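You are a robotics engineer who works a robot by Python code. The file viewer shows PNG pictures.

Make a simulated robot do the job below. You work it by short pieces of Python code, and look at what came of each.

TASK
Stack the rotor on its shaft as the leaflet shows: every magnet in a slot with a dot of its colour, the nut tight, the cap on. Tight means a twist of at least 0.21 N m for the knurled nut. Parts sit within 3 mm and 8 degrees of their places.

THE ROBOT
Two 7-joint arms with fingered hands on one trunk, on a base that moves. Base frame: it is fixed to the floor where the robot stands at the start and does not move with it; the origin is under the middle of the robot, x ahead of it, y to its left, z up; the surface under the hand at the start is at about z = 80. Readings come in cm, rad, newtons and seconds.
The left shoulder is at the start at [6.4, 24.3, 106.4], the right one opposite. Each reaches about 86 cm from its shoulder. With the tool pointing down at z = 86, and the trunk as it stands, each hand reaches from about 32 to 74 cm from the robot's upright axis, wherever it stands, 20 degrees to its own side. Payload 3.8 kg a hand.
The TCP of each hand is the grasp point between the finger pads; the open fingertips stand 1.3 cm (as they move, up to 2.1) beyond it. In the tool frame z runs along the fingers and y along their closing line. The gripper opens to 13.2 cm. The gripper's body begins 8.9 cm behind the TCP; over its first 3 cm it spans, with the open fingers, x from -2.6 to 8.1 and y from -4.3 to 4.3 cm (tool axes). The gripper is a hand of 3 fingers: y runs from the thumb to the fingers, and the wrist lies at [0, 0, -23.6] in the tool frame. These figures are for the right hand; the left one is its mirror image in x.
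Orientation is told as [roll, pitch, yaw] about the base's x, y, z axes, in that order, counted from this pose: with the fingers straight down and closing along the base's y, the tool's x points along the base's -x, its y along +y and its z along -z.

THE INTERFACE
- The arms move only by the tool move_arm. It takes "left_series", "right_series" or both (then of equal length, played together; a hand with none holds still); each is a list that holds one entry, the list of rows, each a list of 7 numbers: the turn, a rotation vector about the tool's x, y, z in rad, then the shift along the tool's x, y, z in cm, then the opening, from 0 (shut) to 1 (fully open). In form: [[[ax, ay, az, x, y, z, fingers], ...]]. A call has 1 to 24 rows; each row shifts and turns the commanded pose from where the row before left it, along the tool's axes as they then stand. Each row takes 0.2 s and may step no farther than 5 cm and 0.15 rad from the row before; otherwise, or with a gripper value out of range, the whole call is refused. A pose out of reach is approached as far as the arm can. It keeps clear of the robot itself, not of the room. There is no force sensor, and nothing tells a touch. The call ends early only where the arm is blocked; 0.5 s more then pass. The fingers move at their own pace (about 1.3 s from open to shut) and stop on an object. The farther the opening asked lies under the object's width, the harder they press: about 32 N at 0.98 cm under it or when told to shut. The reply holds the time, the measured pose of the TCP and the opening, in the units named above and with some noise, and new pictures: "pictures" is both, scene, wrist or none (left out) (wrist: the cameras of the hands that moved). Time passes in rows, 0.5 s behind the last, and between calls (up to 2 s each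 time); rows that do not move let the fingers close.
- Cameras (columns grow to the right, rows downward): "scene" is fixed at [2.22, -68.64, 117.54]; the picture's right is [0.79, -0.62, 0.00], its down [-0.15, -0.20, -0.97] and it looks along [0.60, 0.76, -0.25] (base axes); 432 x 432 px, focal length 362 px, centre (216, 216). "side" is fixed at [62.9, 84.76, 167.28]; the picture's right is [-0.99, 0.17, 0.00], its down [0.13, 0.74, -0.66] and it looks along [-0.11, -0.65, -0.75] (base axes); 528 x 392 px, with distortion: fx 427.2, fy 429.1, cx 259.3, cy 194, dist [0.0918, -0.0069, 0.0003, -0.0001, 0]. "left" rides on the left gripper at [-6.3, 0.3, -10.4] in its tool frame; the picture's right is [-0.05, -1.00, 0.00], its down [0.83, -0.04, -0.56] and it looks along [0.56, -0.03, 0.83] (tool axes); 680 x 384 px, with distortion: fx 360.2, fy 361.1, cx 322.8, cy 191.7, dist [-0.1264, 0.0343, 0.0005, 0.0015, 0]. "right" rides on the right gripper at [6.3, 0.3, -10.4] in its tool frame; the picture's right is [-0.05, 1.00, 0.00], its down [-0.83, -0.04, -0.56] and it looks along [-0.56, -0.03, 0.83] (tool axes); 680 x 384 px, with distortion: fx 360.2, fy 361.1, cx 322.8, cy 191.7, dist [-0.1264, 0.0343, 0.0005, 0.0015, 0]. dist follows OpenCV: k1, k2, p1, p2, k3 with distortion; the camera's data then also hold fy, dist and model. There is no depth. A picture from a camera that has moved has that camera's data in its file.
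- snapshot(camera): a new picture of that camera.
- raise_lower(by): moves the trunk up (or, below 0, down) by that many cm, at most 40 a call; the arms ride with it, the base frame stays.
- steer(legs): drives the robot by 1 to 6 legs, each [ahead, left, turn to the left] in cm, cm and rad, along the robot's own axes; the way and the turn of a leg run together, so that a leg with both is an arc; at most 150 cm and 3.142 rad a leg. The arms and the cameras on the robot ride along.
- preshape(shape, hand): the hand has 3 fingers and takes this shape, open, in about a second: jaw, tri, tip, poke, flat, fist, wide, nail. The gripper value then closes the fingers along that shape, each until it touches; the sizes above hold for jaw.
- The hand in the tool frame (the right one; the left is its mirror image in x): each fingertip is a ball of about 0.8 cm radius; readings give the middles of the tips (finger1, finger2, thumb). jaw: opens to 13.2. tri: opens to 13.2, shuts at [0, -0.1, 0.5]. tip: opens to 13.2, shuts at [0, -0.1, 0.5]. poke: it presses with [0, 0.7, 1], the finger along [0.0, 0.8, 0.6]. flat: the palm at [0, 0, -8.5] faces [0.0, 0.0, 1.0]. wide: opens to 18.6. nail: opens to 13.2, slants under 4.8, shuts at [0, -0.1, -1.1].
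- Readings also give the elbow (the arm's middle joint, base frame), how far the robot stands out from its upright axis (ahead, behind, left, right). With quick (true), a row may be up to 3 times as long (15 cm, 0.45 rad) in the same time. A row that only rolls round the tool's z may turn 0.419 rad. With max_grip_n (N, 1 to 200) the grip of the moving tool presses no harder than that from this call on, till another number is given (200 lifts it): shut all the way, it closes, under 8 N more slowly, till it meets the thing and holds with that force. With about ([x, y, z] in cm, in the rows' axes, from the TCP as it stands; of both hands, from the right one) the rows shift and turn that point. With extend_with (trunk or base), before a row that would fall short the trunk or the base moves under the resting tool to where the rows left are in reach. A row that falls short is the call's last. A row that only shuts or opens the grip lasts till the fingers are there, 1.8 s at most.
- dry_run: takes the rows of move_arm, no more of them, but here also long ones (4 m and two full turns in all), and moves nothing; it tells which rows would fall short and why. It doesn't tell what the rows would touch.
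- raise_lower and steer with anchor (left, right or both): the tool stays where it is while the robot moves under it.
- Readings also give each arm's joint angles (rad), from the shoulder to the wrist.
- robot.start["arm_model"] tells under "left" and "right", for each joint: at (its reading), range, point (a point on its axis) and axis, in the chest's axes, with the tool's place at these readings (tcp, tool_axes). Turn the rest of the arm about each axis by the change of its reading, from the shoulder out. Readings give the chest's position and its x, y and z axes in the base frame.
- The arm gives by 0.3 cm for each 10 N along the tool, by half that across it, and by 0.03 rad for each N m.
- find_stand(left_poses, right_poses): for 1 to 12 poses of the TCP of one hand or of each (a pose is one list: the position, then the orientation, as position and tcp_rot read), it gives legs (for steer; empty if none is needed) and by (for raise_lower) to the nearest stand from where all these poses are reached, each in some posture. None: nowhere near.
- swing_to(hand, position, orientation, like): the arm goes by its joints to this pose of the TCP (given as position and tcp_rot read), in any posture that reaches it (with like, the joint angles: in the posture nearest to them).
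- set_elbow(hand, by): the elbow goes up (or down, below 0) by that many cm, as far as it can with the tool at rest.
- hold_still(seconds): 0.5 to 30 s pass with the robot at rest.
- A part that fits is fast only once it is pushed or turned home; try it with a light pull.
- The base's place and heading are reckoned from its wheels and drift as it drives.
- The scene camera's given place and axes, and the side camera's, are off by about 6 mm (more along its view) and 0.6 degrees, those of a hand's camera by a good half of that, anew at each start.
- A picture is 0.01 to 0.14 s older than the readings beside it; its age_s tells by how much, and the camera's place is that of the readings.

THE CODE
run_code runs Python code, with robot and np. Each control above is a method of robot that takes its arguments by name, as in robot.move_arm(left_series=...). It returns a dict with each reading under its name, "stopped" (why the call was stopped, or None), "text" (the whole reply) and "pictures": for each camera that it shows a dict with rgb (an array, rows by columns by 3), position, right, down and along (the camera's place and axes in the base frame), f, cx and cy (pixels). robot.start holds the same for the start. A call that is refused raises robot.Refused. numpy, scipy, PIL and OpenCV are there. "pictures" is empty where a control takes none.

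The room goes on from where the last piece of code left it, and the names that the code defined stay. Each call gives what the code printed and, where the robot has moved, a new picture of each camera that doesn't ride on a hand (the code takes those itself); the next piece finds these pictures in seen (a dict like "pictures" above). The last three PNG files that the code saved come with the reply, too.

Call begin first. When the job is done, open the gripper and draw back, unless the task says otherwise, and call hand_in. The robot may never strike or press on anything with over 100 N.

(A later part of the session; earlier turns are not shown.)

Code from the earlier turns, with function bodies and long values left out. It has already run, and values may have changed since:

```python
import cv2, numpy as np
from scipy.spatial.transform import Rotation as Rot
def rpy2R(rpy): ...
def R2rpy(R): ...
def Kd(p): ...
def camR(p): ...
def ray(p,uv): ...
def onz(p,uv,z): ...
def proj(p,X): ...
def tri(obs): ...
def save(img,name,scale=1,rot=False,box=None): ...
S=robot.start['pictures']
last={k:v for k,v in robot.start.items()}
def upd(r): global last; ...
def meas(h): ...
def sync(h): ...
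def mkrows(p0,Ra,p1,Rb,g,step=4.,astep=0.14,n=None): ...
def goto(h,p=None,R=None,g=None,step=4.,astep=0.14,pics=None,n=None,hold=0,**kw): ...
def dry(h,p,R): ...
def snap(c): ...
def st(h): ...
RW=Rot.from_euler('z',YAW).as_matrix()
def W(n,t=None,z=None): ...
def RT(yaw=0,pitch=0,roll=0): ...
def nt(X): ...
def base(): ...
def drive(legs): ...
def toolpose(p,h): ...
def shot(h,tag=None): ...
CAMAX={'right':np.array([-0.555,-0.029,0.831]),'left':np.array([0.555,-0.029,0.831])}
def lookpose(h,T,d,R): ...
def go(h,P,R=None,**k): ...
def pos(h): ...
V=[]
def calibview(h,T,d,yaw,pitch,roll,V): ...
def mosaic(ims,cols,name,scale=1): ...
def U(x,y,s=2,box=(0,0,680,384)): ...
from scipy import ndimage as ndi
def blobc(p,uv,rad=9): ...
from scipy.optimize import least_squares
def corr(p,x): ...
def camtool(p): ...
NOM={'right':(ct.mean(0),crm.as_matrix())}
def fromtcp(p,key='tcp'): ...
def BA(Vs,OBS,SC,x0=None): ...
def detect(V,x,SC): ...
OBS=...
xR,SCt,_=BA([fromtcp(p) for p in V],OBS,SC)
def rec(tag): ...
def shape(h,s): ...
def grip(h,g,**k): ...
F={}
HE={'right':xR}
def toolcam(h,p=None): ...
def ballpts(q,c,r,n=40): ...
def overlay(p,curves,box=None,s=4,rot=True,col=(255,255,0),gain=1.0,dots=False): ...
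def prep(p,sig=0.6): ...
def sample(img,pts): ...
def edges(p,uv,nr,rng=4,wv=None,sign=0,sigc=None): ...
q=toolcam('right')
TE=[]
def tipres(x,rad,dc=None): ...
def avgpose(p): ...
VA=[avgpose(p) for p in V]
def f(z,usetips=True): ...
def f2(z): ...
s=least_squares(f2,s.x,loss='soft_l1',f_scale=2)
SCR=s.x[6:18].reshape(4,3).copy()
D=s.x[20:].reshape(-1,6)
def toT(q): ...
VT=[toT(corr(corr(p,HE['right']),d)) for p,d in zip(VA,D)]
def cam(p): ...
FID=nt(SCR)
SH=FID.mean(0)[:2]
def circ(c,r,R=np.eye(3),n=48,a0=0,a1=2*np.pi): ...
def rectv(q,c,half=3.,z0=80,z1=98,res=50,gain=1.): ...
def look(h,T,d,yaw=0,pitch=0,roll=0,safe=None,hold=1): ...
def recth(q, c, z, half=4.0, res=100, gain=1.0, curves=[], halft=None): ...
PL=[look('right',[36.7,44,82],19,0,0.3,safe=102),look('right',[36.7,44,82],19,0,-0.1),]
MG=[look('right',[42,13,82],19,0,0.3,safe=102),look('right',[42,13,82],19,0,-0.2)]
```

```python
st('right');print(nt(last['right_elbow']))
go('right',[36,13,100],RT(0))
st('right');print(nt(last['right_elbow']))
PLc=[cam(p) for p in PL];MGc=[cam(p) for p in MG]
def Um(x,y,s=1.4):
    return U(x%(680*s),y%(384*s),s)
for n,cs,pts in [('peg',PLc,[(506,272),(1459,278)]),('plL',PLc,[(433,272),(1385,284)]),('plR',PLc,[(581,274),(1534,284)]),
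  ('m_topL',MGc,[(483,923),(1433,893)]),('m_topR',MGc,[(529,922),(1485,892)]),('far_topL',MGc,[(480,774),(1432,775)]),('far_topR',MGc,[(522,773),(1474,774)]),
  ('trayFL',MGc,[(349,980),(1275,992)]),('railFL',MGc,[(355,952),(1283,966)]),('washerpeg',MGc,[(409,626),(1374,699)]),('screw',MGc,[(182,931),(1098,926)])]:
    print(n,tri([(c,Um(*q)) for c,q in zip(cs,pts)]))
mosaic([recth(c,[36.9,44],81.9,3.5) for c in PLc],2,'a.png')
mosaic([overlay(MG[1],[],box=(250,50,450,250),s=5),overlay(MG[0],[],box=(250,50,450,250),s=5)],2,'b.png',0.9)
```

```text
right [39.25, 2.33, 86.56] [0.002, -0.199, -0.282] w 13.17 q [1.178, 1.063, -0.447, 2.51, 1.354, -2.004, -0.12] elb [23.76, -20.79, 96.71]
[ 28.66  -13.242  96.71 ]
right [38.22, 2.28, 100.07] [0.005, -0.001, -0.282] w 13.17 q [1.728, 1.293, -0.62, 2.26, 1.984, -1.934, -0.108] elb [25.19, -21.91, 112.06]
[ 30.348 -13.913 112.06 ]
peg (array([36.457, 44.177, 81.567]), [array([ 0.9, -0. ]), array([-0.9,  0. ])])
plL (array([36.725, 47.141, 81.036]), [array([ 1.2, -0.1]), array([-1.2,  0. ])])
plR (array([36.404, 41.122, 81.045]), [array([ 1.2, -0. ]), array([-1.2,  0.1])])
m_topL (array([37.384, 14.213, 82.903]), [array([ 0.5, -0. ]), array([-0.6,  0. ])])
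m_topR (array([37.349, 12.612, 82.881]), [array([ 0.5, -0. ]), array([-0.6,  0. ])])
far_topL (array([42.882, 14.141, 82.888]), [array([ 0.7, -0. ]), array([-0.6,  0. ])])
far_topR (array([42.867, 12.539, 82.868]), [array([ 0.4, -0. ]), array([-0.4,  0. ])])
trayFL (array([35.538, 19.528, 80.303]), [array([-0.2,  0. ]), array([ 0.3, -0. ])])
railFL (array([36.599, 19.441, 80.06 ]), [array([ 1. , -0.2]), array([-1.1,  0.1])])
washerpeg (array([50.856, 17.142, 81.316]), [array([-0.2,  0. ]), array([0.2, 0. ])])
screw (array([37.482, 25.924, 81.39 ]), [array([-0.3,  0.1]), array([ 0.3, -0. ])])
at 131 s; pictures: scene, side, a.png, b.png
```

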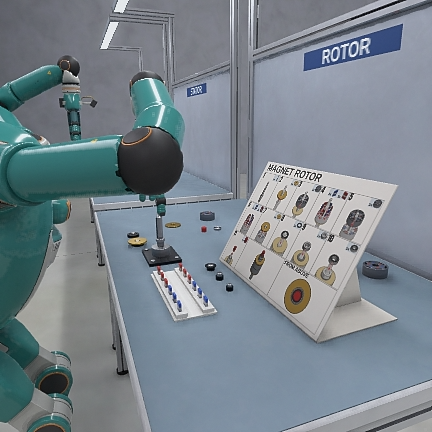

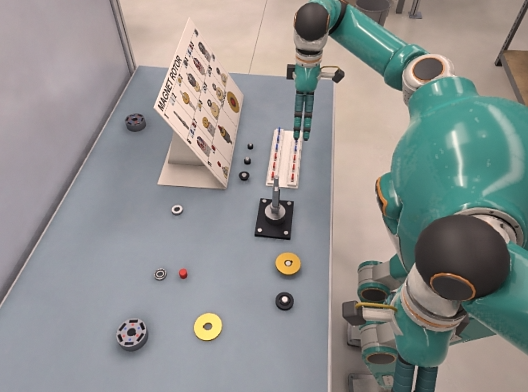

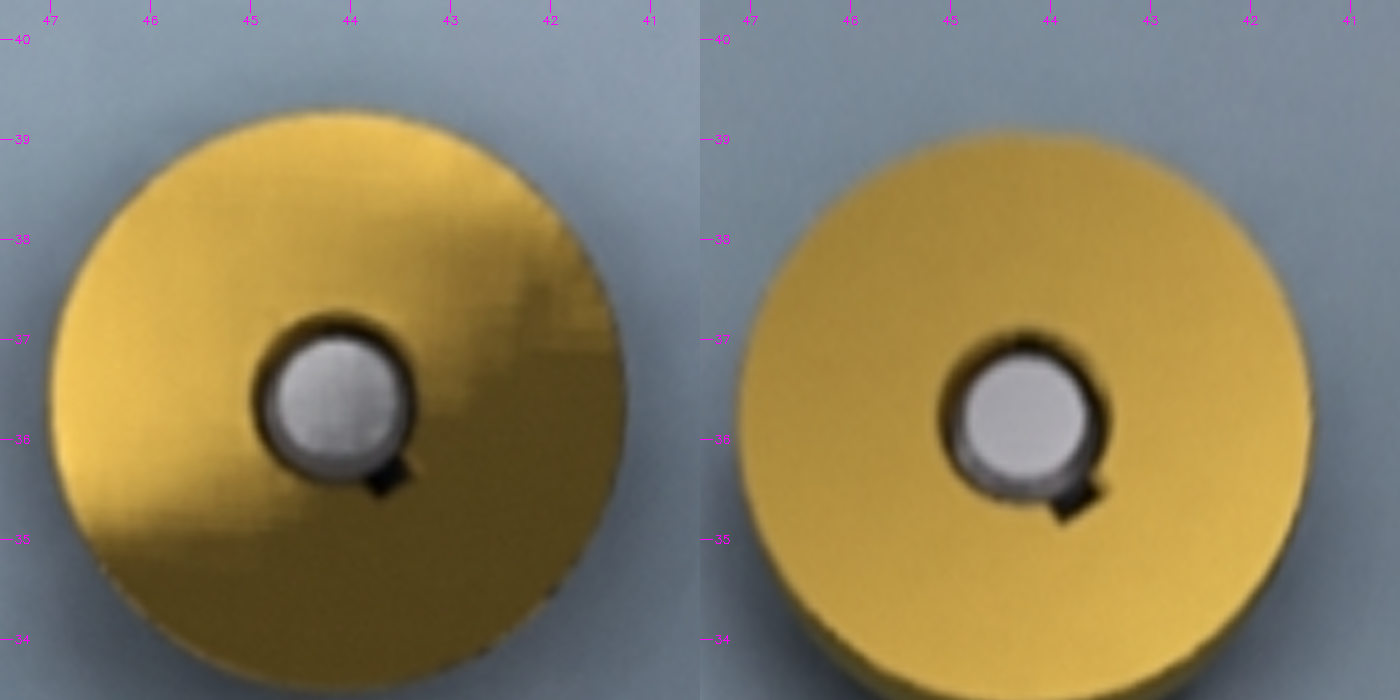

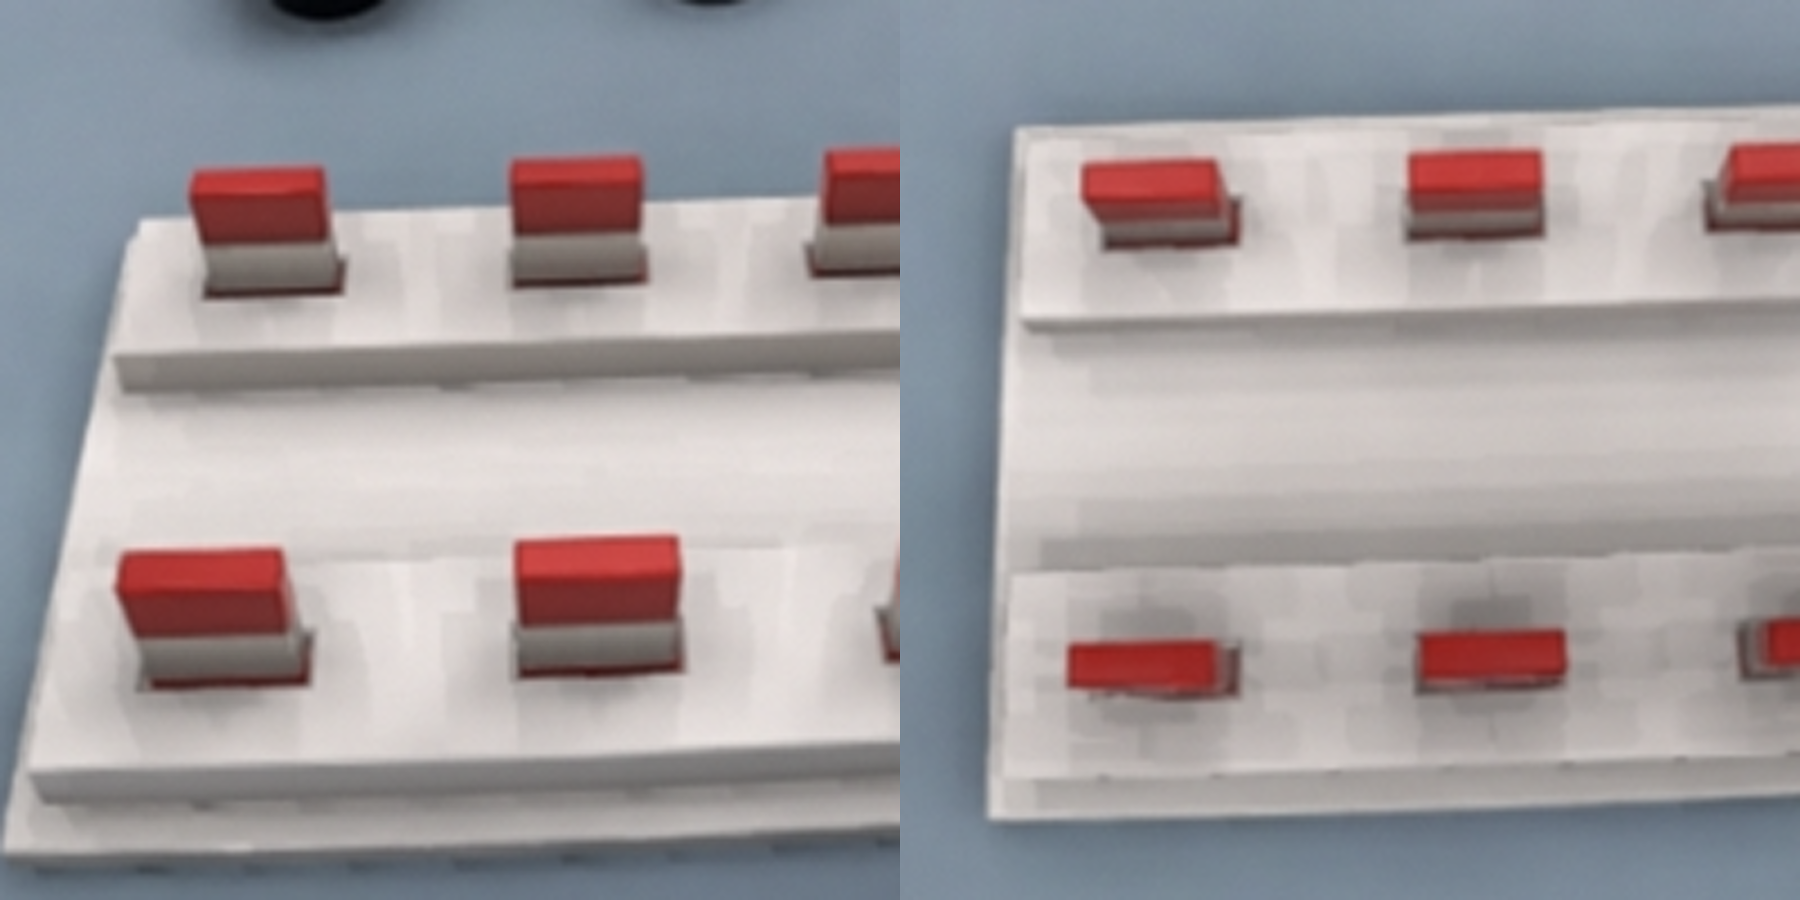

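```python
go('right',[36,-2,103],RT(0))
go('left',[36,55,106],RT(0.8))
def calibview(h,T,d,yaw,pitch,roll,V):
    R=RW@Rot.from_euler('z',yaw).as_matrix()@rpy2R([roll,pitch,0])
    tcp=lookpose(h,T,d,R)
    low=min((tcp+R@np.array([0,s*7.5,0.5]))[2] for s in(-1,1))-0.8
    if low<98:
        tcp=lookpose(h,T,d+(98-low)/abs((R@CAMAX[h])[2]),R)
    t=dry(h,tcp,R)['text']
    if not t.startswith('every'):
        print('skip',yaw,pitch,roll,t[:200]);return
    goto(h,tcp,R,step=3,astep=0.12,hold=2)
    p=shot(h);V.append(p);print(len(V),yaw,pitch,roll,nt(tcp),p['q'],nt(last[h+'_elbow']))
VL=[]
for a in [(0.8,0,0),(0.1,0,0),(0,-0.35,0),(-0.7,-0.2,0),(-1.3,-0.1,0),(0.8,-0.3,0.2),(1.5,0,0),(1.5,-0.35,0),(1.5,0.3,0),(2.2,0,0),(2.2,-0.3,-0.2),(2.9,0,0),(2.9,-0.3,0),(2.0,0.3,0)]:
    calibview('left',[41,31,86],28,*a,VL)
mosaic(list(VL),4,'m.png',0.65)
```

```text
skip 0.8 0 0 left hand would fall short: row 3, 4, 5, 6 (row 3: joint 2 at its end (1 is at the shoulder); short by 0.7 cm and 0.0 rad; another posture of the arm reaches the last pose; with extend_with the robot 
skip 0.1 0 0 left hand would fall short: row 3, 4, 5, 6, 7 (row 3: joint 2 at its end (1 is at the shoulder); short by 2.1 cm and 0.052 rad; another posture of the arm reaches the last pose; with extend_with the r
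skip 0 -0.35 0 left hand would fall short: row 3, 4, 5, 6, 7 (row 3: joint 2 at its end (1 is at the shoulder); short by 1.0 cm and 0.035 rad; another posture of the arm reaches the last pose; with extend_with the r
skip -0.7 -0.2 0 left hand would fall short: row 5, 6, 7, 8, 9, 10, 11 (row 5: joint 2 at its end (1 is at the shoulder); short by 2.8 cm and 0.14 rad; another posture of the arm reaches the last pose; with extend_wit
skip -1.3 -0.1 0 left hand would fall short: row 6, 7, 8, 9, 10, 11, 12, 13, 14, 15, 16 (row 6: joint 2 at its end (1 is at the shoulder); short by 1.8 cm and 0.122 rad; another posture of the arm reaches the last pos
skip 0.8 -0.3 0.2 left hand would fall short: row 3, 4, 5, 6, 7 (row 3: joint 2 at its end (1 is at the shoulder); short by 3.3 cm and 0.052 rad; another posture of the arm reaches the last pose; with extend_with the r
skip 1.5 0 0 left hand would fall short: row 4, 5 (row 4: joint 2 at its end (1 is at the shoulder); short by 2.9 cm and 0.122 rad; another posture of the arm reaches the last pose; with extend_with the robot look
skip 1.5 -0.35 0 left hand would fall short: row 3, 4, 5, 6 (row 3: joint 2 at its end (1 is at the shoulder); short by 3.1 cm and 0.105 rad; another posture of the arm reaches the last pose; with extend_with the robo
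1 1.5 0.3 0 [41.536 48.211 99.278] [-0.122, 2.464, 0.803, 1.955, -0.653, 1.103, 0.703] [ 21.319  75.95  127.99 ]
skip 2.2 0 0 left hand would fall short: row 4, 5, 6 (row 4: joint 2 at its end (1 is at the shoulder); short by 0.8 cm and 0.052 rad; another posture of the arm reaches the last pose; with extend_with the robot l
skip 2.2 -0.3 -0.2 left hand would fall short: row 3, 4, 5, 6, 7 (row 3: joint 2 at its end (1 is at the shoulder); short by 1.9 cm and 0.105 rad; another posture of the arm reaches the last pose; with extend_with the r
skip 2.9 0 0 left hand would fall short: row 6, 7, 8, 9, 10, 11 (row 6: joint 2 at its end (1 is at the shoulder); short by 1.3 cm and 0.105 rad; another posture of the arm reaches the last pose; with extend_with 
skip 2.9 -0.3 0 left hand would fall short: row 4, 5, 6, 7, 8, 9, 10, 11 (row 4: joint 2 at its end (1 is at the shoulder); short by 1.0 cm and 0.07 rad; another posture of the arm reaches the last pose; with extend_
2 2.0 0.3 0 [33.219 46.361 99.278] [0.251, 2.395, 0.672, 2.367, -0.773, 0.939, 1.527] [ 15.527  77.571 129.54 ]
at 138 s; pictures: scene, side, m.png
```

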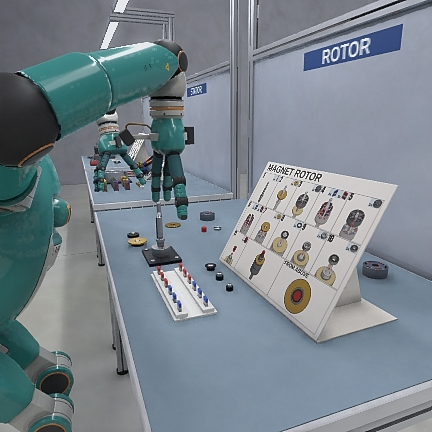

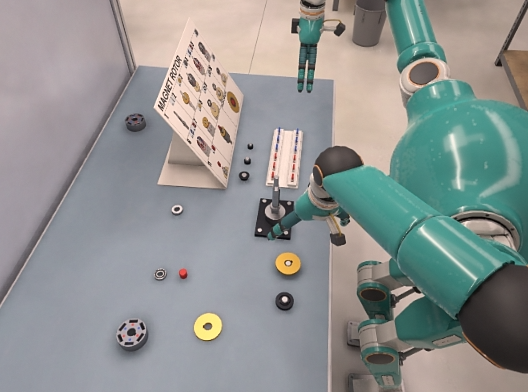

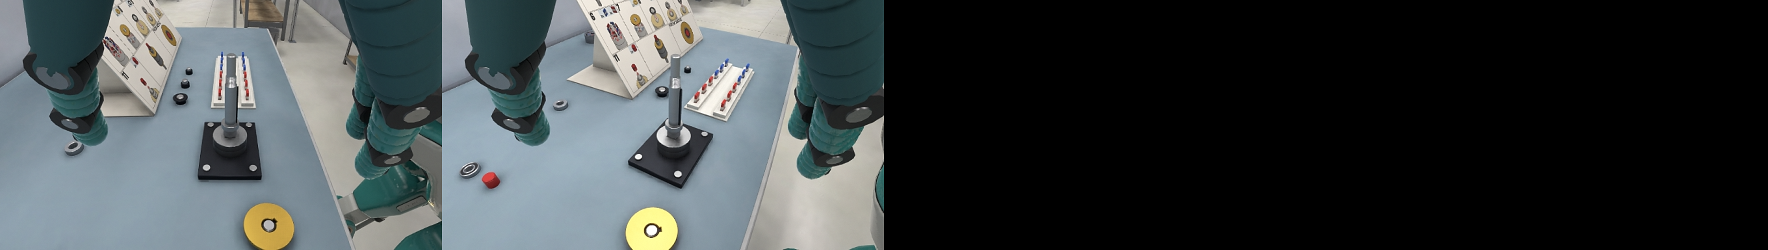

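```python
go('left',[38,56,104],RT(1.5))
st('left')
r=upd(robot.set_elbow(hand='left',by=-12));st('left');print(nt(last['left_elbow']),r['text'][:200])
def q_like(h): return last[h+'_joint angles']
for a in [(0.8,0,0),(1.5,-0.35,0),(2.9,0,0)]:
    R=RW@Rot.from_euler('z',a[0]).as_matrix()@rpy2R([a[2],a[1],0]);print(dry('left',lookpose('left',[41,31,86],30,R),R)['text'][:200])
```

```text
left [52.14, 43.0, 103.99] [0.002, -0.002, 1.213] w 13.19 q [0.157, 2.417, 0.703, 2.002, -0.773, 1.443, 0.782] elb [38.06, 69.34, 129.3]
left [52.19, 42.99, 103.99] [0.001, -0.002, 1.215] w 13.19 q [-1.052, 2.327, 2.133, 1.991, -1.127, 1.876, 1.091] elb [45.98, 70.62, 117.58]
[ 24.189  80.723 117.58 ] t: 141.5
left_position: [52.19, 42.99, 103.99]
left_tcp_rot: [0.001, -0.002, 1.215]
left_width: 13.19
left_shape: jaw
left_fingertips: [[-1.17, 7.46, 0.48], [1.19, 7.4, 0.54], [-0.01, -7.54, 0.38]]
le
left hand would fall short: row 3, 4, 5, 6 (row 3: joint 2 at its end (1 is at the shoulder); short by 0.5 cm and 0.017 rad; another posture of the arm reaches the last pose; with extend_with the robo
left hand would fall short: row 3, 4, 5, 6 (row 3: joint 2 at its end (1 is at the shoulder); short by 3.1 cm and 0.052 rad; another posture of the arm reaches the last pose; with extend_with the robo
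left hand would fall short: row 6, 7, 8, 9, 10 (row 6: joint 2 at its end (1 is at the shoulder); short by 2.2 cm and 0.122 rad; another posture of the arm reaches the last pose; with extend_with the
at 142 s; pictures: scene, side
```

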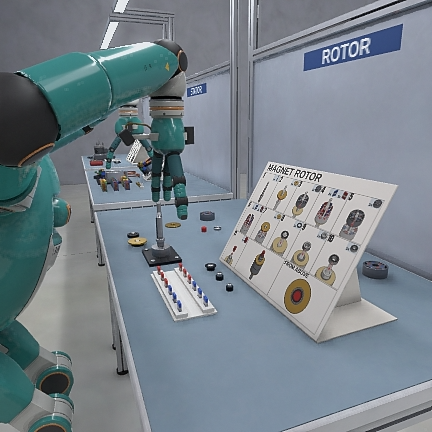

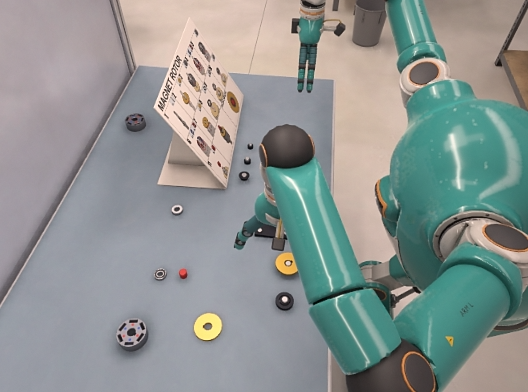

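```python
AM=robot.start['arm_model']
def fk(h,q,allp=False):
    m=AM[h];Rr=np.eye(3);tt=np.zeros(3);pts=[]
    for i in range(7):
        a=np.array(m['axis'][i]);p=np.array(m['point'][i]);a=a/np.linalg.norm(a)
        pts.append(Rr@p+tt)
        Ri=Rot.from_rotvec(a*(q[i]-m['at'][i])).as_matrix()
        tt=tt+Rr@(p-Ri@p);Rr=Rr@Ri
    C=np.array(last['chest axes']).T;c=np.array(last['chest position'])
    P=C@(Rr@np.array(m['tcp'])+tt)+c;R=C@Rr@np.array(m['tool_axes']).T
    if allp: return P,R,np.array([C@p+c for p in pts])
    return P,R
for h in('left','right'):
    P,R,pts=fk(h,last[h+'_joint angles'],True);print(P,last[h+'_position'],R2rpy(R),last[h+'_tcp_rot'],pts[3],last[h+'_elbow'])
def ik(h,P,R,q0,wq=0.02):
    lo,hi=np.array(AM[h]['range']).T
    def f(q):
        p,r=fk(h,q);return np.r_[p-P,30*Rot.from_matrix(r@R.T).as_rotvec(),wq*(q-q0)]
    s=least_squares(f,np.clip(q0,lo+0.06,hi-0.06),bounds=(lo+0.05,hi-0.05));return s.x,np.linalg.norm(f(s.x)[:6])
import itertools
PLt=W(36,62,108);RLt=RT(1.5)
for s3,s5,s6 in itertools.product([1,-1],repeat=3):
    q,e=ik('left',PLt,RLt,np.array([2.2,1.1,1.1*s3,2.0,2.0*s5,1.7*s6,0]))
    print(s3,s5,s6,q,round(e,3),nt(fk('left',q,True)[2][3]))
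```

```text
[ 52.18   42.958 104.016] [52.19, 42.99, 103.99] [ 0.002 -0.001  1.215] [0.001, -0.002, 1.215] [ 46.087  70.401 117.549] [45.98, 70.62, 117.58]
[ 34.113 -12.181 103.014] [34.27, -12.17, 103.09] [ 0.003 -0.002 -0.28 ] [0.004, -0.001, -0.28] [  8.247 -24.293 117.562] [8.13, -24.27, 117.51]
1 1 1 [ 2.544 -0.24   1.424  2.094  0.993  1.955 -1.556] 0.0 [ 31.233  35.328 118.968]
1 1 -1 [ 2.128  1.686 -0.936  2.083  2.172 -1.957 -2.155] 0.0 [ 20.627  84.27  118.866]
1 -1 1 [ 0.444  2.279  0.505  1.972 -0.781  1.642  0.68 ] 0.0 [ 12.992  80.636 127.412]
1 -1 -1 [ 2.541 -0.24   1.422  2.094 -2.148 -1.957  1.584] 0.0 [ 31.265  35.338 118.913]
-1 1 1 [ 2.542 -0.24   1.422  2.094  0.993  1.957 -1.558] 0.0 [ 31.269  35.345 118.919]
-1 1 -1 [ 2.128  1.686 -0.936  2.083  2.172 -1.957 -2.155] 0.0 [ 20.627  84.27  118.867]
-1 -1 1 [ 2.282  1.707 -1.12   2.088 -0.965  1.921  0.96 ] 0.0 [ 19.834  84.237 119.855]
-1 -1 -1 [ 2.541 -0.24   1.422  2.094 -2.148 -1.957  1.584] 0.0 [ 31.265  35.338 118.913]
at 142 s; pictures: none, as the robot has not moved
```

```python
go('left',[36,64,110],RT(1.5))
q,e=ik('left',W(38,64,108),RT(1.5),np.array([2.28,1.7,-1.12,2.09,-0.96,1.9,0.96]));print(q,e)
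try:
    r=upd(robot.swing_to(hand='left',position=W(38,64,108).tolist(),orientation=R2rpy(RT(1.5)).tolist(),like=q.tolist()))
    sync('left');st('left');print(nt(last['left_elbow']))
except robot.Refused as ex: print('refused',ex)
```

```text
[ 2.26   1.713 -1.135  2.011 -1.017  1.938  0.866] 3.2492108936638436e-06
left [54.43, 50.88, 108.07] [0.0, 0.006, 1.218] w 13.19 q [2.334, 1.723, -1.218, 2.009, -1.011, 1.925, 0.855] elb [42.53, 75.5, 119.88]
[ 19.503  84.432 119.88 ]
at 149 s; pictures: scene, side
```

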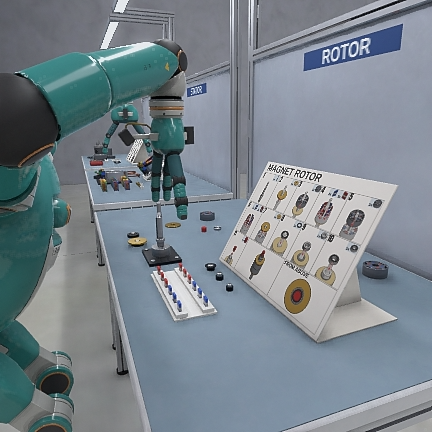

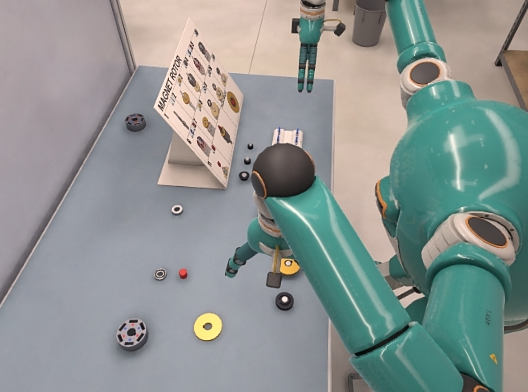

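```python
go('left',[38,64,108],RT(1.5))
for a in [(1.5,0,0),(0.8,0,0),(0.1,0,0),(0,-0.35,0),(-0.7,-0.2,0),(-1.3,-0.1,0),(0.8,-0.3,0.2),(1.5,-0.35,0),(2.2,0,0),(2.2,-0.3,-0.2),(2.9,0,0),(2.9,-0.3,0),(1.5,0.1,0)]:
    calibview('left',[41,31,86],28,*a,VL)
mosaic(list(VL),4,'m.png',0.65)
```

```text
3 1.5 0 0 [41.148 40.542 99.3  ] [2.3, 1.038, -1.326, 1.986, -1.164, 1.607, 1.393] [ 35.343  69.483 120.62 ]
DEV [-0.188 -0.278 -0.35 ] 0.004581701976340136 71, 1.89, -0.724, 2.124, 2.086, -1.824, -0.764]
right_elbow: [8.33, -24.35, 117.62]
left joints allow a turn about the tool's z of: [3.491, -2.793]
trunk travel left (down, up): [-37.5, 10.7]
robot x, y, heading: [8.79, 31.1, -0.287]
stands out: [54.2, 28.0, 39.1, 61.1]
chest position: [12.97, 30.36, 107.34]
chest axes: [[0.8567, -0.2512, -0.4505], [0.2814, 0.9596, 0.0], [0.4323, -0.1268, 0.8928]]
4 0.8 0 0 [47.26  38.203 99.3  ] [2.225, 0.897, -1.267, 1.716, -1.258, 1.696, 0.569] [ 37.708  66.051 118.09 ]
5 0.1 0 0 [50.428 32.476 99.3  ] [2.22, 0.684, -1.246, 1.456, -1.337, 1.735, -0.19] [ 39.83  59.65 117.24]
DEV [-0.169 -0.171 -0.386] 0.003937780362718662 2, 1.89, -0.731, 2.128, 2.08, -1.815, -0.766]
right_elbow: [7.93, -23.94, 117.83]
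left joints allow a turn about the tool's z of: [2.967, -2.967]
trunk travel left (down, up): [-37.5, 10.7]
robot x, y, heading: [8.8, 31.1, -0.287]
stands out: [49.3, 28.0, 33.9, 61.1]
chest position: [12.99, 30.34, 107.65]
chest axes: [[0.8587, -0.2518, -0.4463], [0.2814, 0.9596, 0.0001], [0.4283, -0.1256, 0.8949]]
6 0 -0.35 0 [ 45.267  31.512 101.256] [2.311, 0.757, -1.243, 1.923, -1.531, 1.667, 0.106] [ 38.131  61.068 120.67 ]
7 -0.7 -0.2 0 [ 46.301  27.205 100.447] [2.258, 0.682, -1.192, 1.693, -1.414, 1.597, -0.738] [ 39.306  58.985 117.9  ]
DEV [-0.152 -0.158 -0.406] 0.012075274387360373 1.716, 1.89, -0.721, 2.121, 2.087, -1.831, -0.763]
right_elbow: [8.17, -24.12, 117.7]
left joints allow a turn about the tool's z of: [1.571, -4.712]
trunk travel left (down, up): [-37.5, 10.7]
robot x, y, heading: [8.79, 31.1, -0.287]
stands out: [52.3, 28.0, 30.3, 61.1]
chest position: [13.06, 30.3, 107.21]
chest axes: [[0.8553, -0.2508, -0.4533], [0.2814, 0.9596, 0.0], [0.435, -0.1276, 0.8914]]
8 -1.3 -0.1 0 [43.609 23.516 99.726] [2.25, 0.531, -1.159, 1.555, -1.353, 1.672, -1.314] [ 39.999  54.467 116.38 ]
9 0.8 -0.3 0.2 [ 46.006  33.206 100.876] [2.536, 0.562, -1.592, 1.485, -1.161, 1.796, 0.642] [ 36.774  53.56  124.49 ]
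10 1.5 -0.35 0 [ 40.791  35.293 101.256] [2.634, 0.653, -1.663, 1.702, -1.016, 1.707, 1.396] [ 34.678  55.831 127.98 ]
11 2.2 0 0 [34.966 38.394 99.3  ] [2.639, 1.023, -1.646, 2.154, -0.993, 1.332, 2.182] [ 32.009  67.388 128.49 ]
12 2.2 -0.3 -0.2 [ 35.505  33.349 100.692] [2.672, 0.597, -1.635, 1.782, -0.922, 1.669, 2.192] [ 33.803  53.593 128.52 ]
13 2.9 0 0 [31.622 32.768 99.3  ] [2.756, 0.833, -1.688, 2.115, -0.911, 1.223, 2.978] [ 31.485  61.052 131.06 ]
14 2.9 -0.3 0 [ 35.999  31.705 101.024] [2.604, 0.73, -1.676, 1.696, -0.705, 1.517, 2.684] [ 35.028  58.54  127.37 ]
15 1.5 0.1 0 [41.26  42.655 99.298] [2.363, 1.187, -1.449, 2.046, -1.103, 1.457, 1.281] [ 32.303  73.301 122.2  ]
at 176 s; pictures: scene, side, m.png
```

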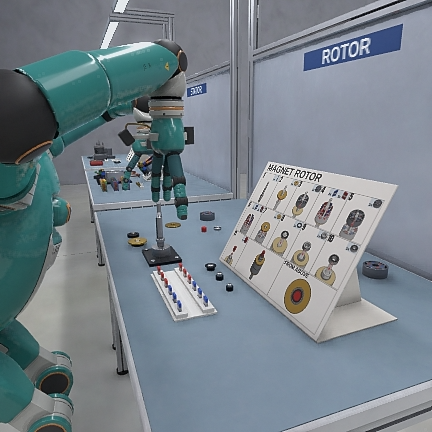

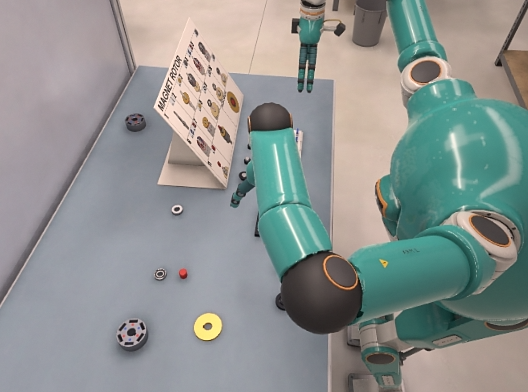

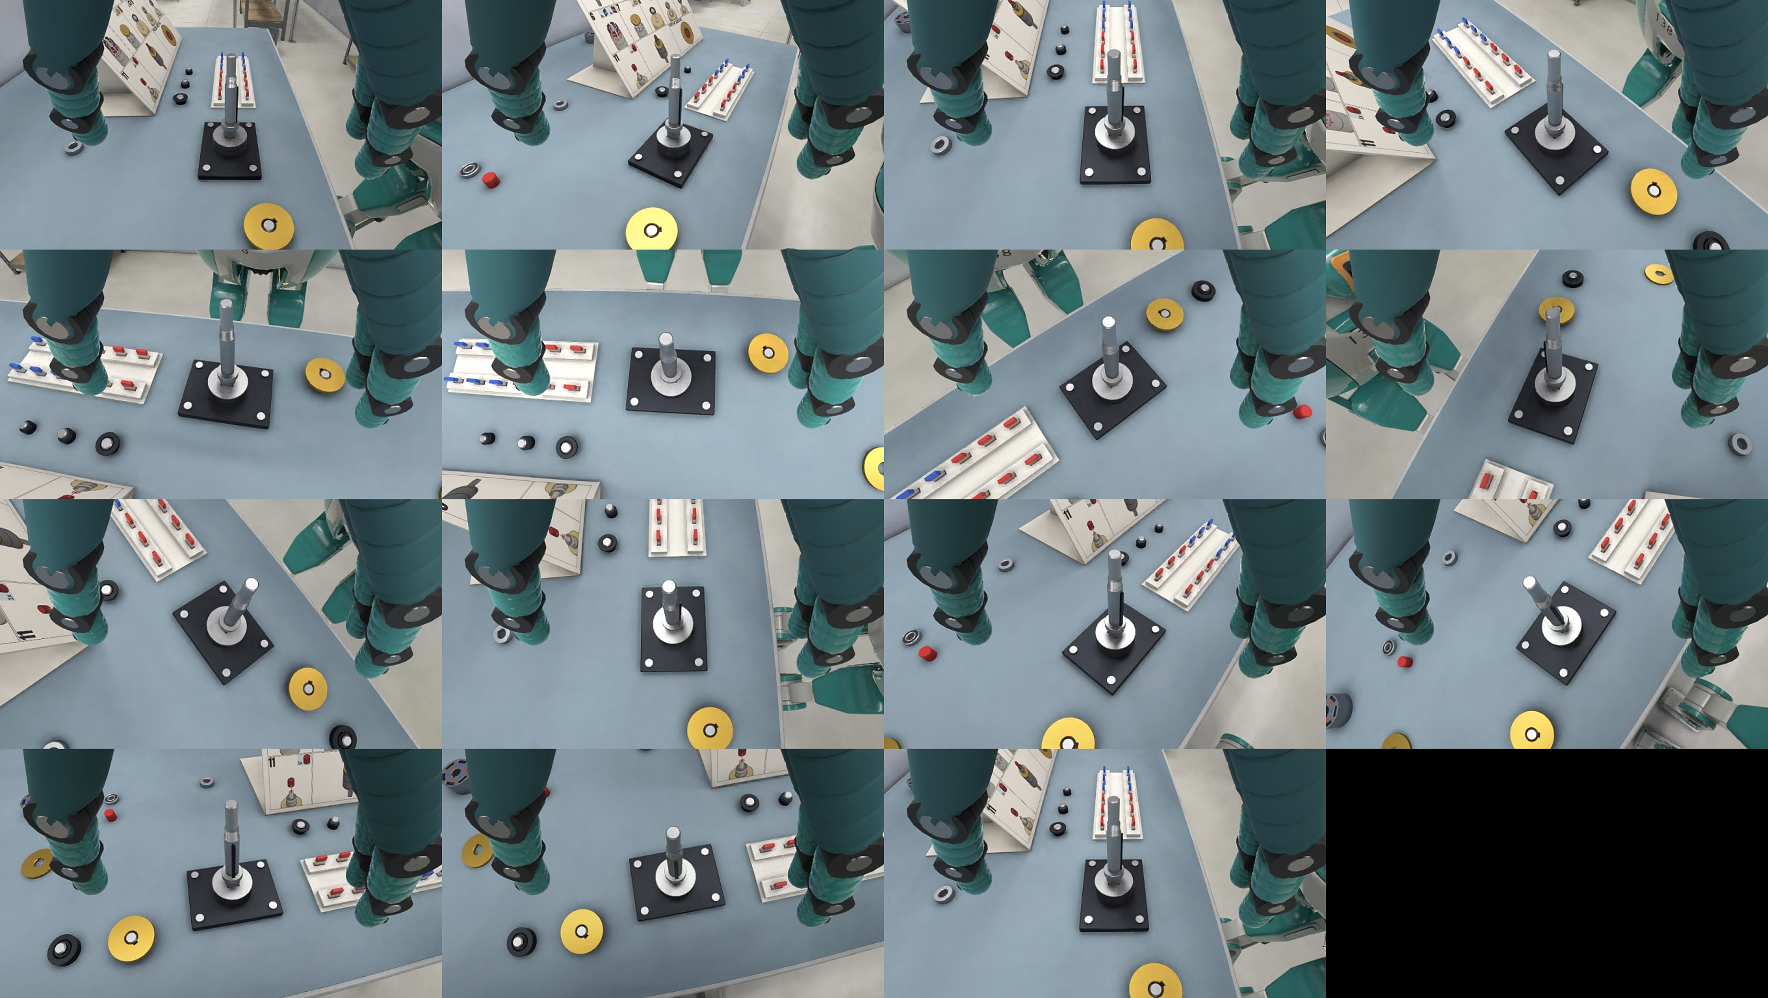

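```python
ct=np.array([camtool(p)[0] for p in VL]);crm=Rot.from_matrix([camtool(p)[1] for p in VL]).mean()
NOM['left']=(ct.mean(0),crm.as_matrix());print(NOM['left'][0],ct.std(0))
VLA=[avgpose(p) for p in VL]
def blobs(p):
    g=p['rgb'].astype(float).mean(2);g=ndi.gaussian_filter(g,1.5)-ndi.gaussian_filter(g,6)
    return g
x=np.zeros(6)
for it in range(3):
    OL=[]
    for i,p in enumerate(VLA):
        uv=proj(corr(p,x),SCR)
        if it==0:
            g=blobs(p);best=None
            for du in range(-16,17):
                for dv in range(-16,17):
                    sc=np.minimum(g[np.round(uv[:,1]+dv).astype(int),np.round(uv[:,0]+du).astype(int)],60).sum()
                    if best is None or sc>best[0]: best=(sc,du,dv)
            uv=uv+best[1:]
        for j in range(4):
            b=blobc(p,uv[j])
            if b is not None and b[1]>40: OL.append((i,j,b[0]))
    def fl(z):
        x=z[:6];D=z[6:].reshape(-1,6);Q=[corr(corr(p,x),d) for p,d in zip(VLA,D)]
        return np.concatenate([(proj(Q[i],SCR[j])-uv)/0.15 for i,j,uv in OL]+[x[:3]/0.008,x[3:]/0.4,(D[:,:3]/0.001).ravel(),(D[:,3:]/0.04).ravel()])
    s=least_squares(fl,np.r_[x,np.zeros(6*len(VL))],loss='soft_l1',f_scale=2);x=s.x[:6]
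    print(len(OL),x,np.median(np.abs(fl(s.x)[:2*len(OL)]))*0.15,s.x[6:].reshape(-1,6).std(0))
HE['left']=x.copy();print(toolcam('left')['position'])
R=RT(2.6,0);print(dry('left',lookpose('left',[66.8,65.3,82.5],19,R),R)['text'][:300])
go('left',[45,58,102],RT(2.6))
C1=[look('left',[66.8,65.3,82.5],19,2.6,0)];st('left')
save(C1[0],'a.png',2,rot=True)
```

```text
[ -6.325   0.414 -10.328] [0.127 0.079 0.064]
53 [-0.005 -0.003 -0.    -0.198  0.059  0.237] 0.0375104294906663 [0.001 0.001 0.    0.042 0.044 0.023]
54 [-0.006 -0.003 -0.    -0.212  0.062  0.239] 0.03580609269464219 [0.001 0.001 0.    0.042 0.044 0.025]
54 [-0.006 -0.003 -0.    -0.212  0.062  0.239] 0.03580604600865911 [0.001 0.001 0.    0.042 0.044 0.025]
[ -6.13    0.616 -10.163]
every row is in reach
left fingertips at the last pose, as now bent (base frame): [[73.2, 42.5, 87.3], [74.8, 40.8, 87.3], [85.0, 51.7, 87.4]]
left [79.65, 46.69, 87.71] [-0.003, -0.005, 2.306] w 13.19 q [2.082, 1.168, -1.684, 1.107, -1.255, 1.44, 1.37] elb [54.14, 62.08, 114.42]
at 180 s; pictures: scene, side, a.png
```

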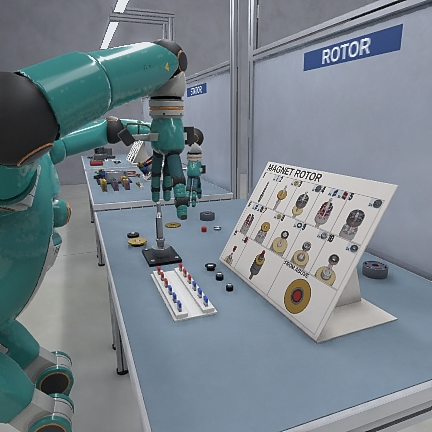

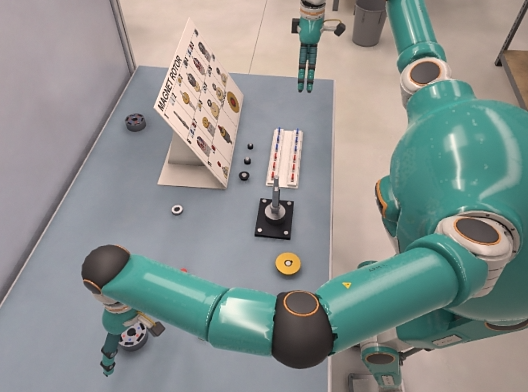

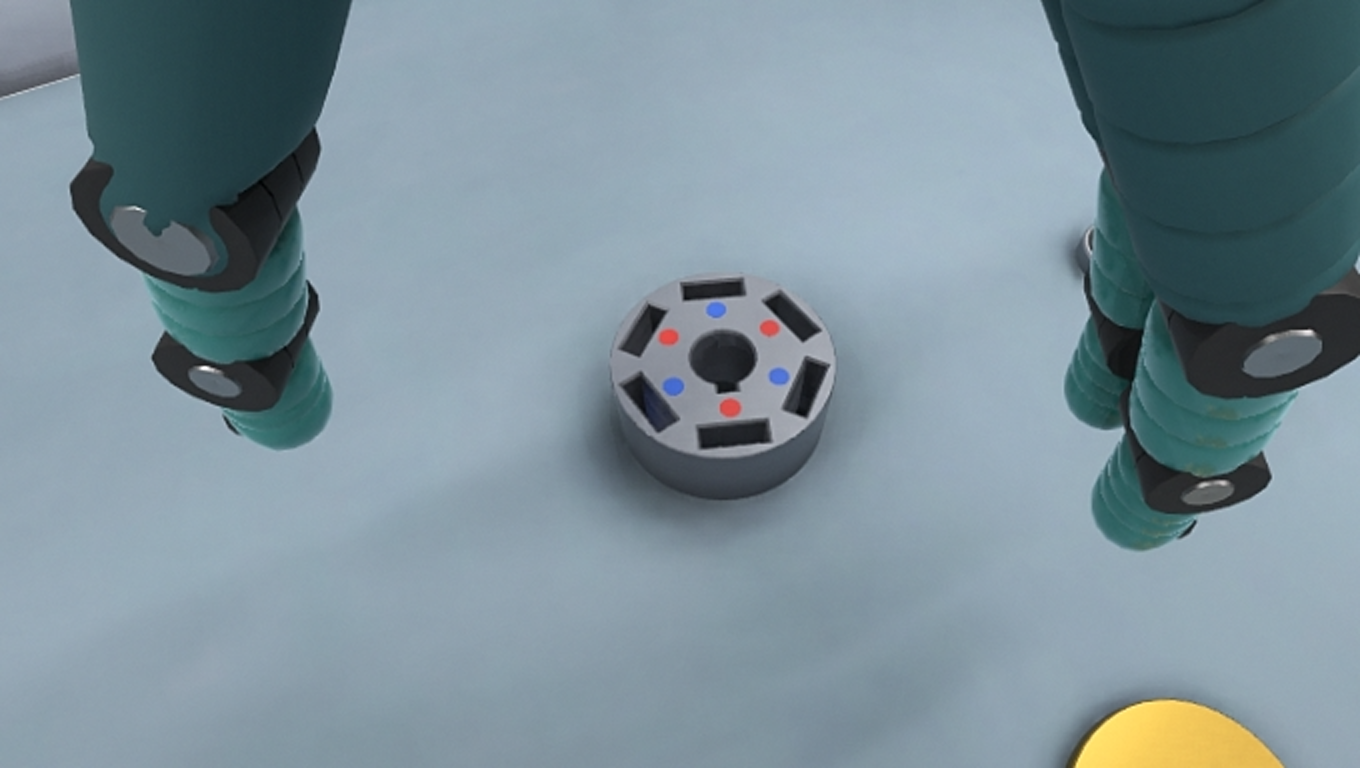

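```python
for a in [(2.0,0.1),(3.3,0.15),(2.6,-0.15)]:
    R=RW@Rot.from_euler('z',a[0]).as_matrix()@rpy2R([0,a[1],0])
    t=dry('left',lookpose('left',[66.9,65.4,82.5],17.5,R),R)['text']
    if t.startswith('every'): C1.append(look('left',[66.9,65.4,82.5],17.5,*a))
    else: print(a,t[:150])
def colorblobs(p,box=None,minA=8):
    im=p['rgb'].astype(float);out=[]
    for nm,sc in (('r',im[...,0]-np.maximum(im[...,1],im[...,2])),('b',im[...,2]-np.maximum(im[...,0],im[...,1]))):
        lab,n=ndi.label(sc>50)
        for l,sl in enumerate(ndi.find_objects(lab),1):
            m=lab==l
            if m.sum()<minA: continue
            md=ndi.binary_dilation(m,iterations=2);pk=np.percentile(sc[m],80)
            w=np.clip((sc-0.25*pk)/(0.5*pk),0,1)*md
            cy,cx=ndi.center_of_mass(w)
            if box is None or (box[0]<cx<box[2] and box[1]<cy<box[3]): out.append((nm,np.array([cx,cy]),w.sum()))
    return out
C1c=[cam(p) for p in C1]
B=[colorblobs(p,(250,100,400,280)) for p in C1]
pts=[]
for nm,uv,a in B[0]:
    X=onz(C1c[0],uv,82.7);o=[]
    for c,b in zip(C1c,B):
        k=min(b,key=lambda e:np.linalg.norm(e[1]-proj(c,X)));o.append((c,k[1]))
    X,e=tri(o);pts.append(X);print(nm,X,np.array(e).ravel())
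pts=np.array(pts);c1=pts.mean(0);print(c1,np.linalg.norm(pts-c1,axis=1),np.degrees(np.arctan2(*(pts-c1)[:,1::-1].T)))
mosaic([recth(c,c1,c1[2],3.3,res=130,gain=1.4) for c in C1c],2,'a.png')
```

```text
Traceback (most recent call last):
  File "code27", line 25, in <module>
    k=min(b,key=lambda e:np.linalg.norm(e[1]-proj(c,X)));o.append((c,k[1]))
ValueError: min() iterable argument is empty
at 186 s; pictures: scene, side
```

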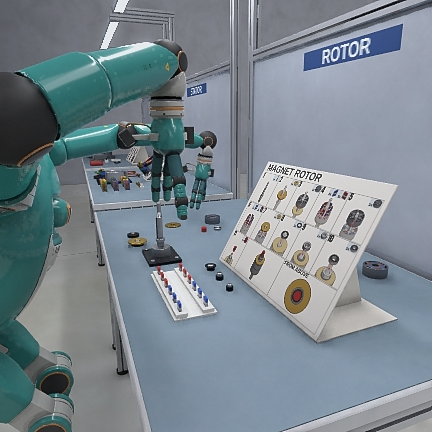

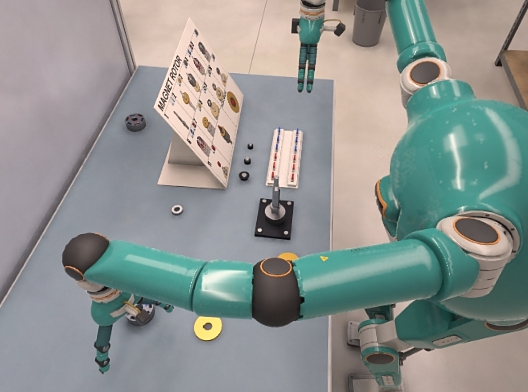

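```python
for p in C1: print(nt(p['tcp'][0]),nt(p['cmd'][0]),R2rpy(RW.T@p['tcp'][1]),p['q'])
st('left')
mosaic(list(C1),2,'m.png',1.3)
save(seen['side'],'a.png',4,box=(60,240,260,392))
```

```text
[63.243 67.264 87.71 ] [63.033 67.273 87.889] [-0.003 -0.005  2.592] [2.082, 1.168, -1.684, 1.107, -1.255, 1.44, 1.37]
[65.196 68.704 86.11 ] [65.126 68.777 86.281] [-0.     0.093  1.998] [1.986, 1.152, -1.585, 0.972, -1.23, 1.401, 0.649]
[63.136 64.471 85.95 ] [62.989 64.565 86.086] [-0.009  0.15  -2.983] [2.126, 1.232, -1.77, 1.381, -1.363, 1.22, 2.292]
[64.565 66.631 86.93 ] [64.432 66.642 87.106] [ 0.    -0.155  2.599] [2.068, 0.951, -1.71, 0.775, -1.25, 1.602, 1.264]
left [80.74, 45.71, 86.93] [0.0, -0.155, 2.313] w 13.19 q [2.068, 0.951, -1.71, 0.775, -1.25, 1.602, 1.264] elb [55.73, 55.27, 112.75]
at 186 s; pictures: m.png, a.png
```

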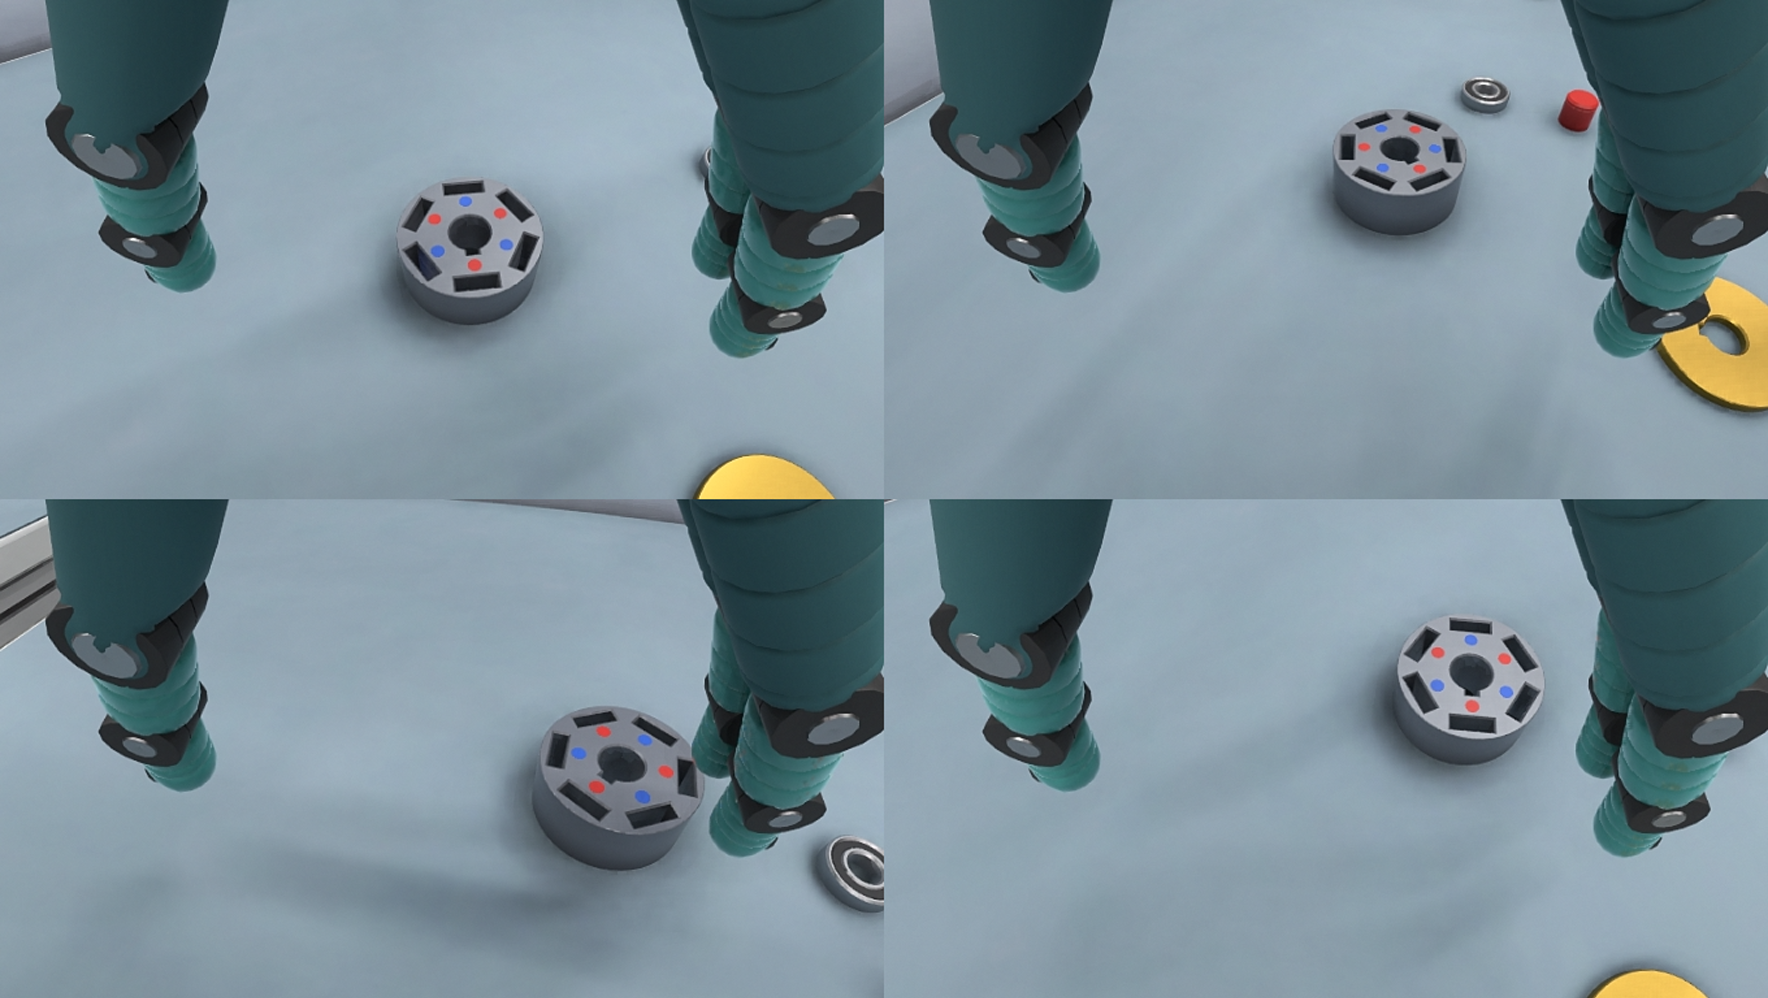

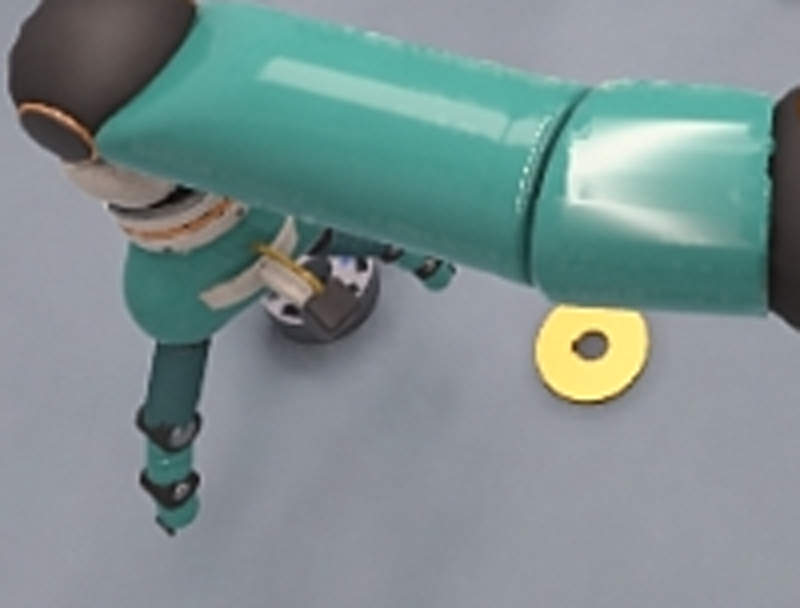

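```python
C1=C1[1:];C1c=[cam(p) for p in C1]
B=[colorblobs(p) for p in C1]
pts=[]
for nm,uv,a in B[2]:
    X=onz(C1c[2],uv,82.7);o=[]
    for c,b in zip(C1c,B):
        k=min(b,key=lambda e:np.linalg.norm(e[1]-proj(c,X)));o.append((c,k[1]))
    X,e=tri(o);pts.append(X);print(nm,X,np.array(e).ravel())
pts=np.array(pts);c1=pts.mean(0);print(c1,np.linalg.norm(pts-c1,axis=1),np.degrees(np.arctan2(*(pts-c1)[:,1::-1].T)))
mosaic([recth(c,c1,c1[2],3.3,res=130,gain=1.4) for c in C1c[1:]],2,'a.png')
mosaic([rectv(c,c1,3.5,z0=76,z1=86,res=80,gain=1.4) for c in C1c],3,'b.png')
```

```text
r [65.855 60.35  82.644] [ 0.  -0.5  0.6  0.1 -0.7  0.7]
r [67.031 57.935 82.649] [-0.  -0.5  0.5  0.1 -0.6  0.6]
r [68.543 60.158 82.64 ] [ 0.  -0.5  0.5  0.1 -0.7  0.7]
b [65.742 58.808 82.654] [ 0.  -0.5  0.6  0.1 -0.8  0.7]
b [67.252 61.028 82.641] [ 0.  -0.5  0.6  0.1 -0.8  0.7]
b [68.429 58.614 82.648] [-0.  -0.6  0.5  0.2 -0.7  0.6]
[67.142 59.482 82.646] [1.552 1.551 1.556 1.554 1.55  1.552] [ 146.009  -94.095   25.761 -154.274   85.931  -34.003]
at 186 s; pictures: a.png, b.png
```

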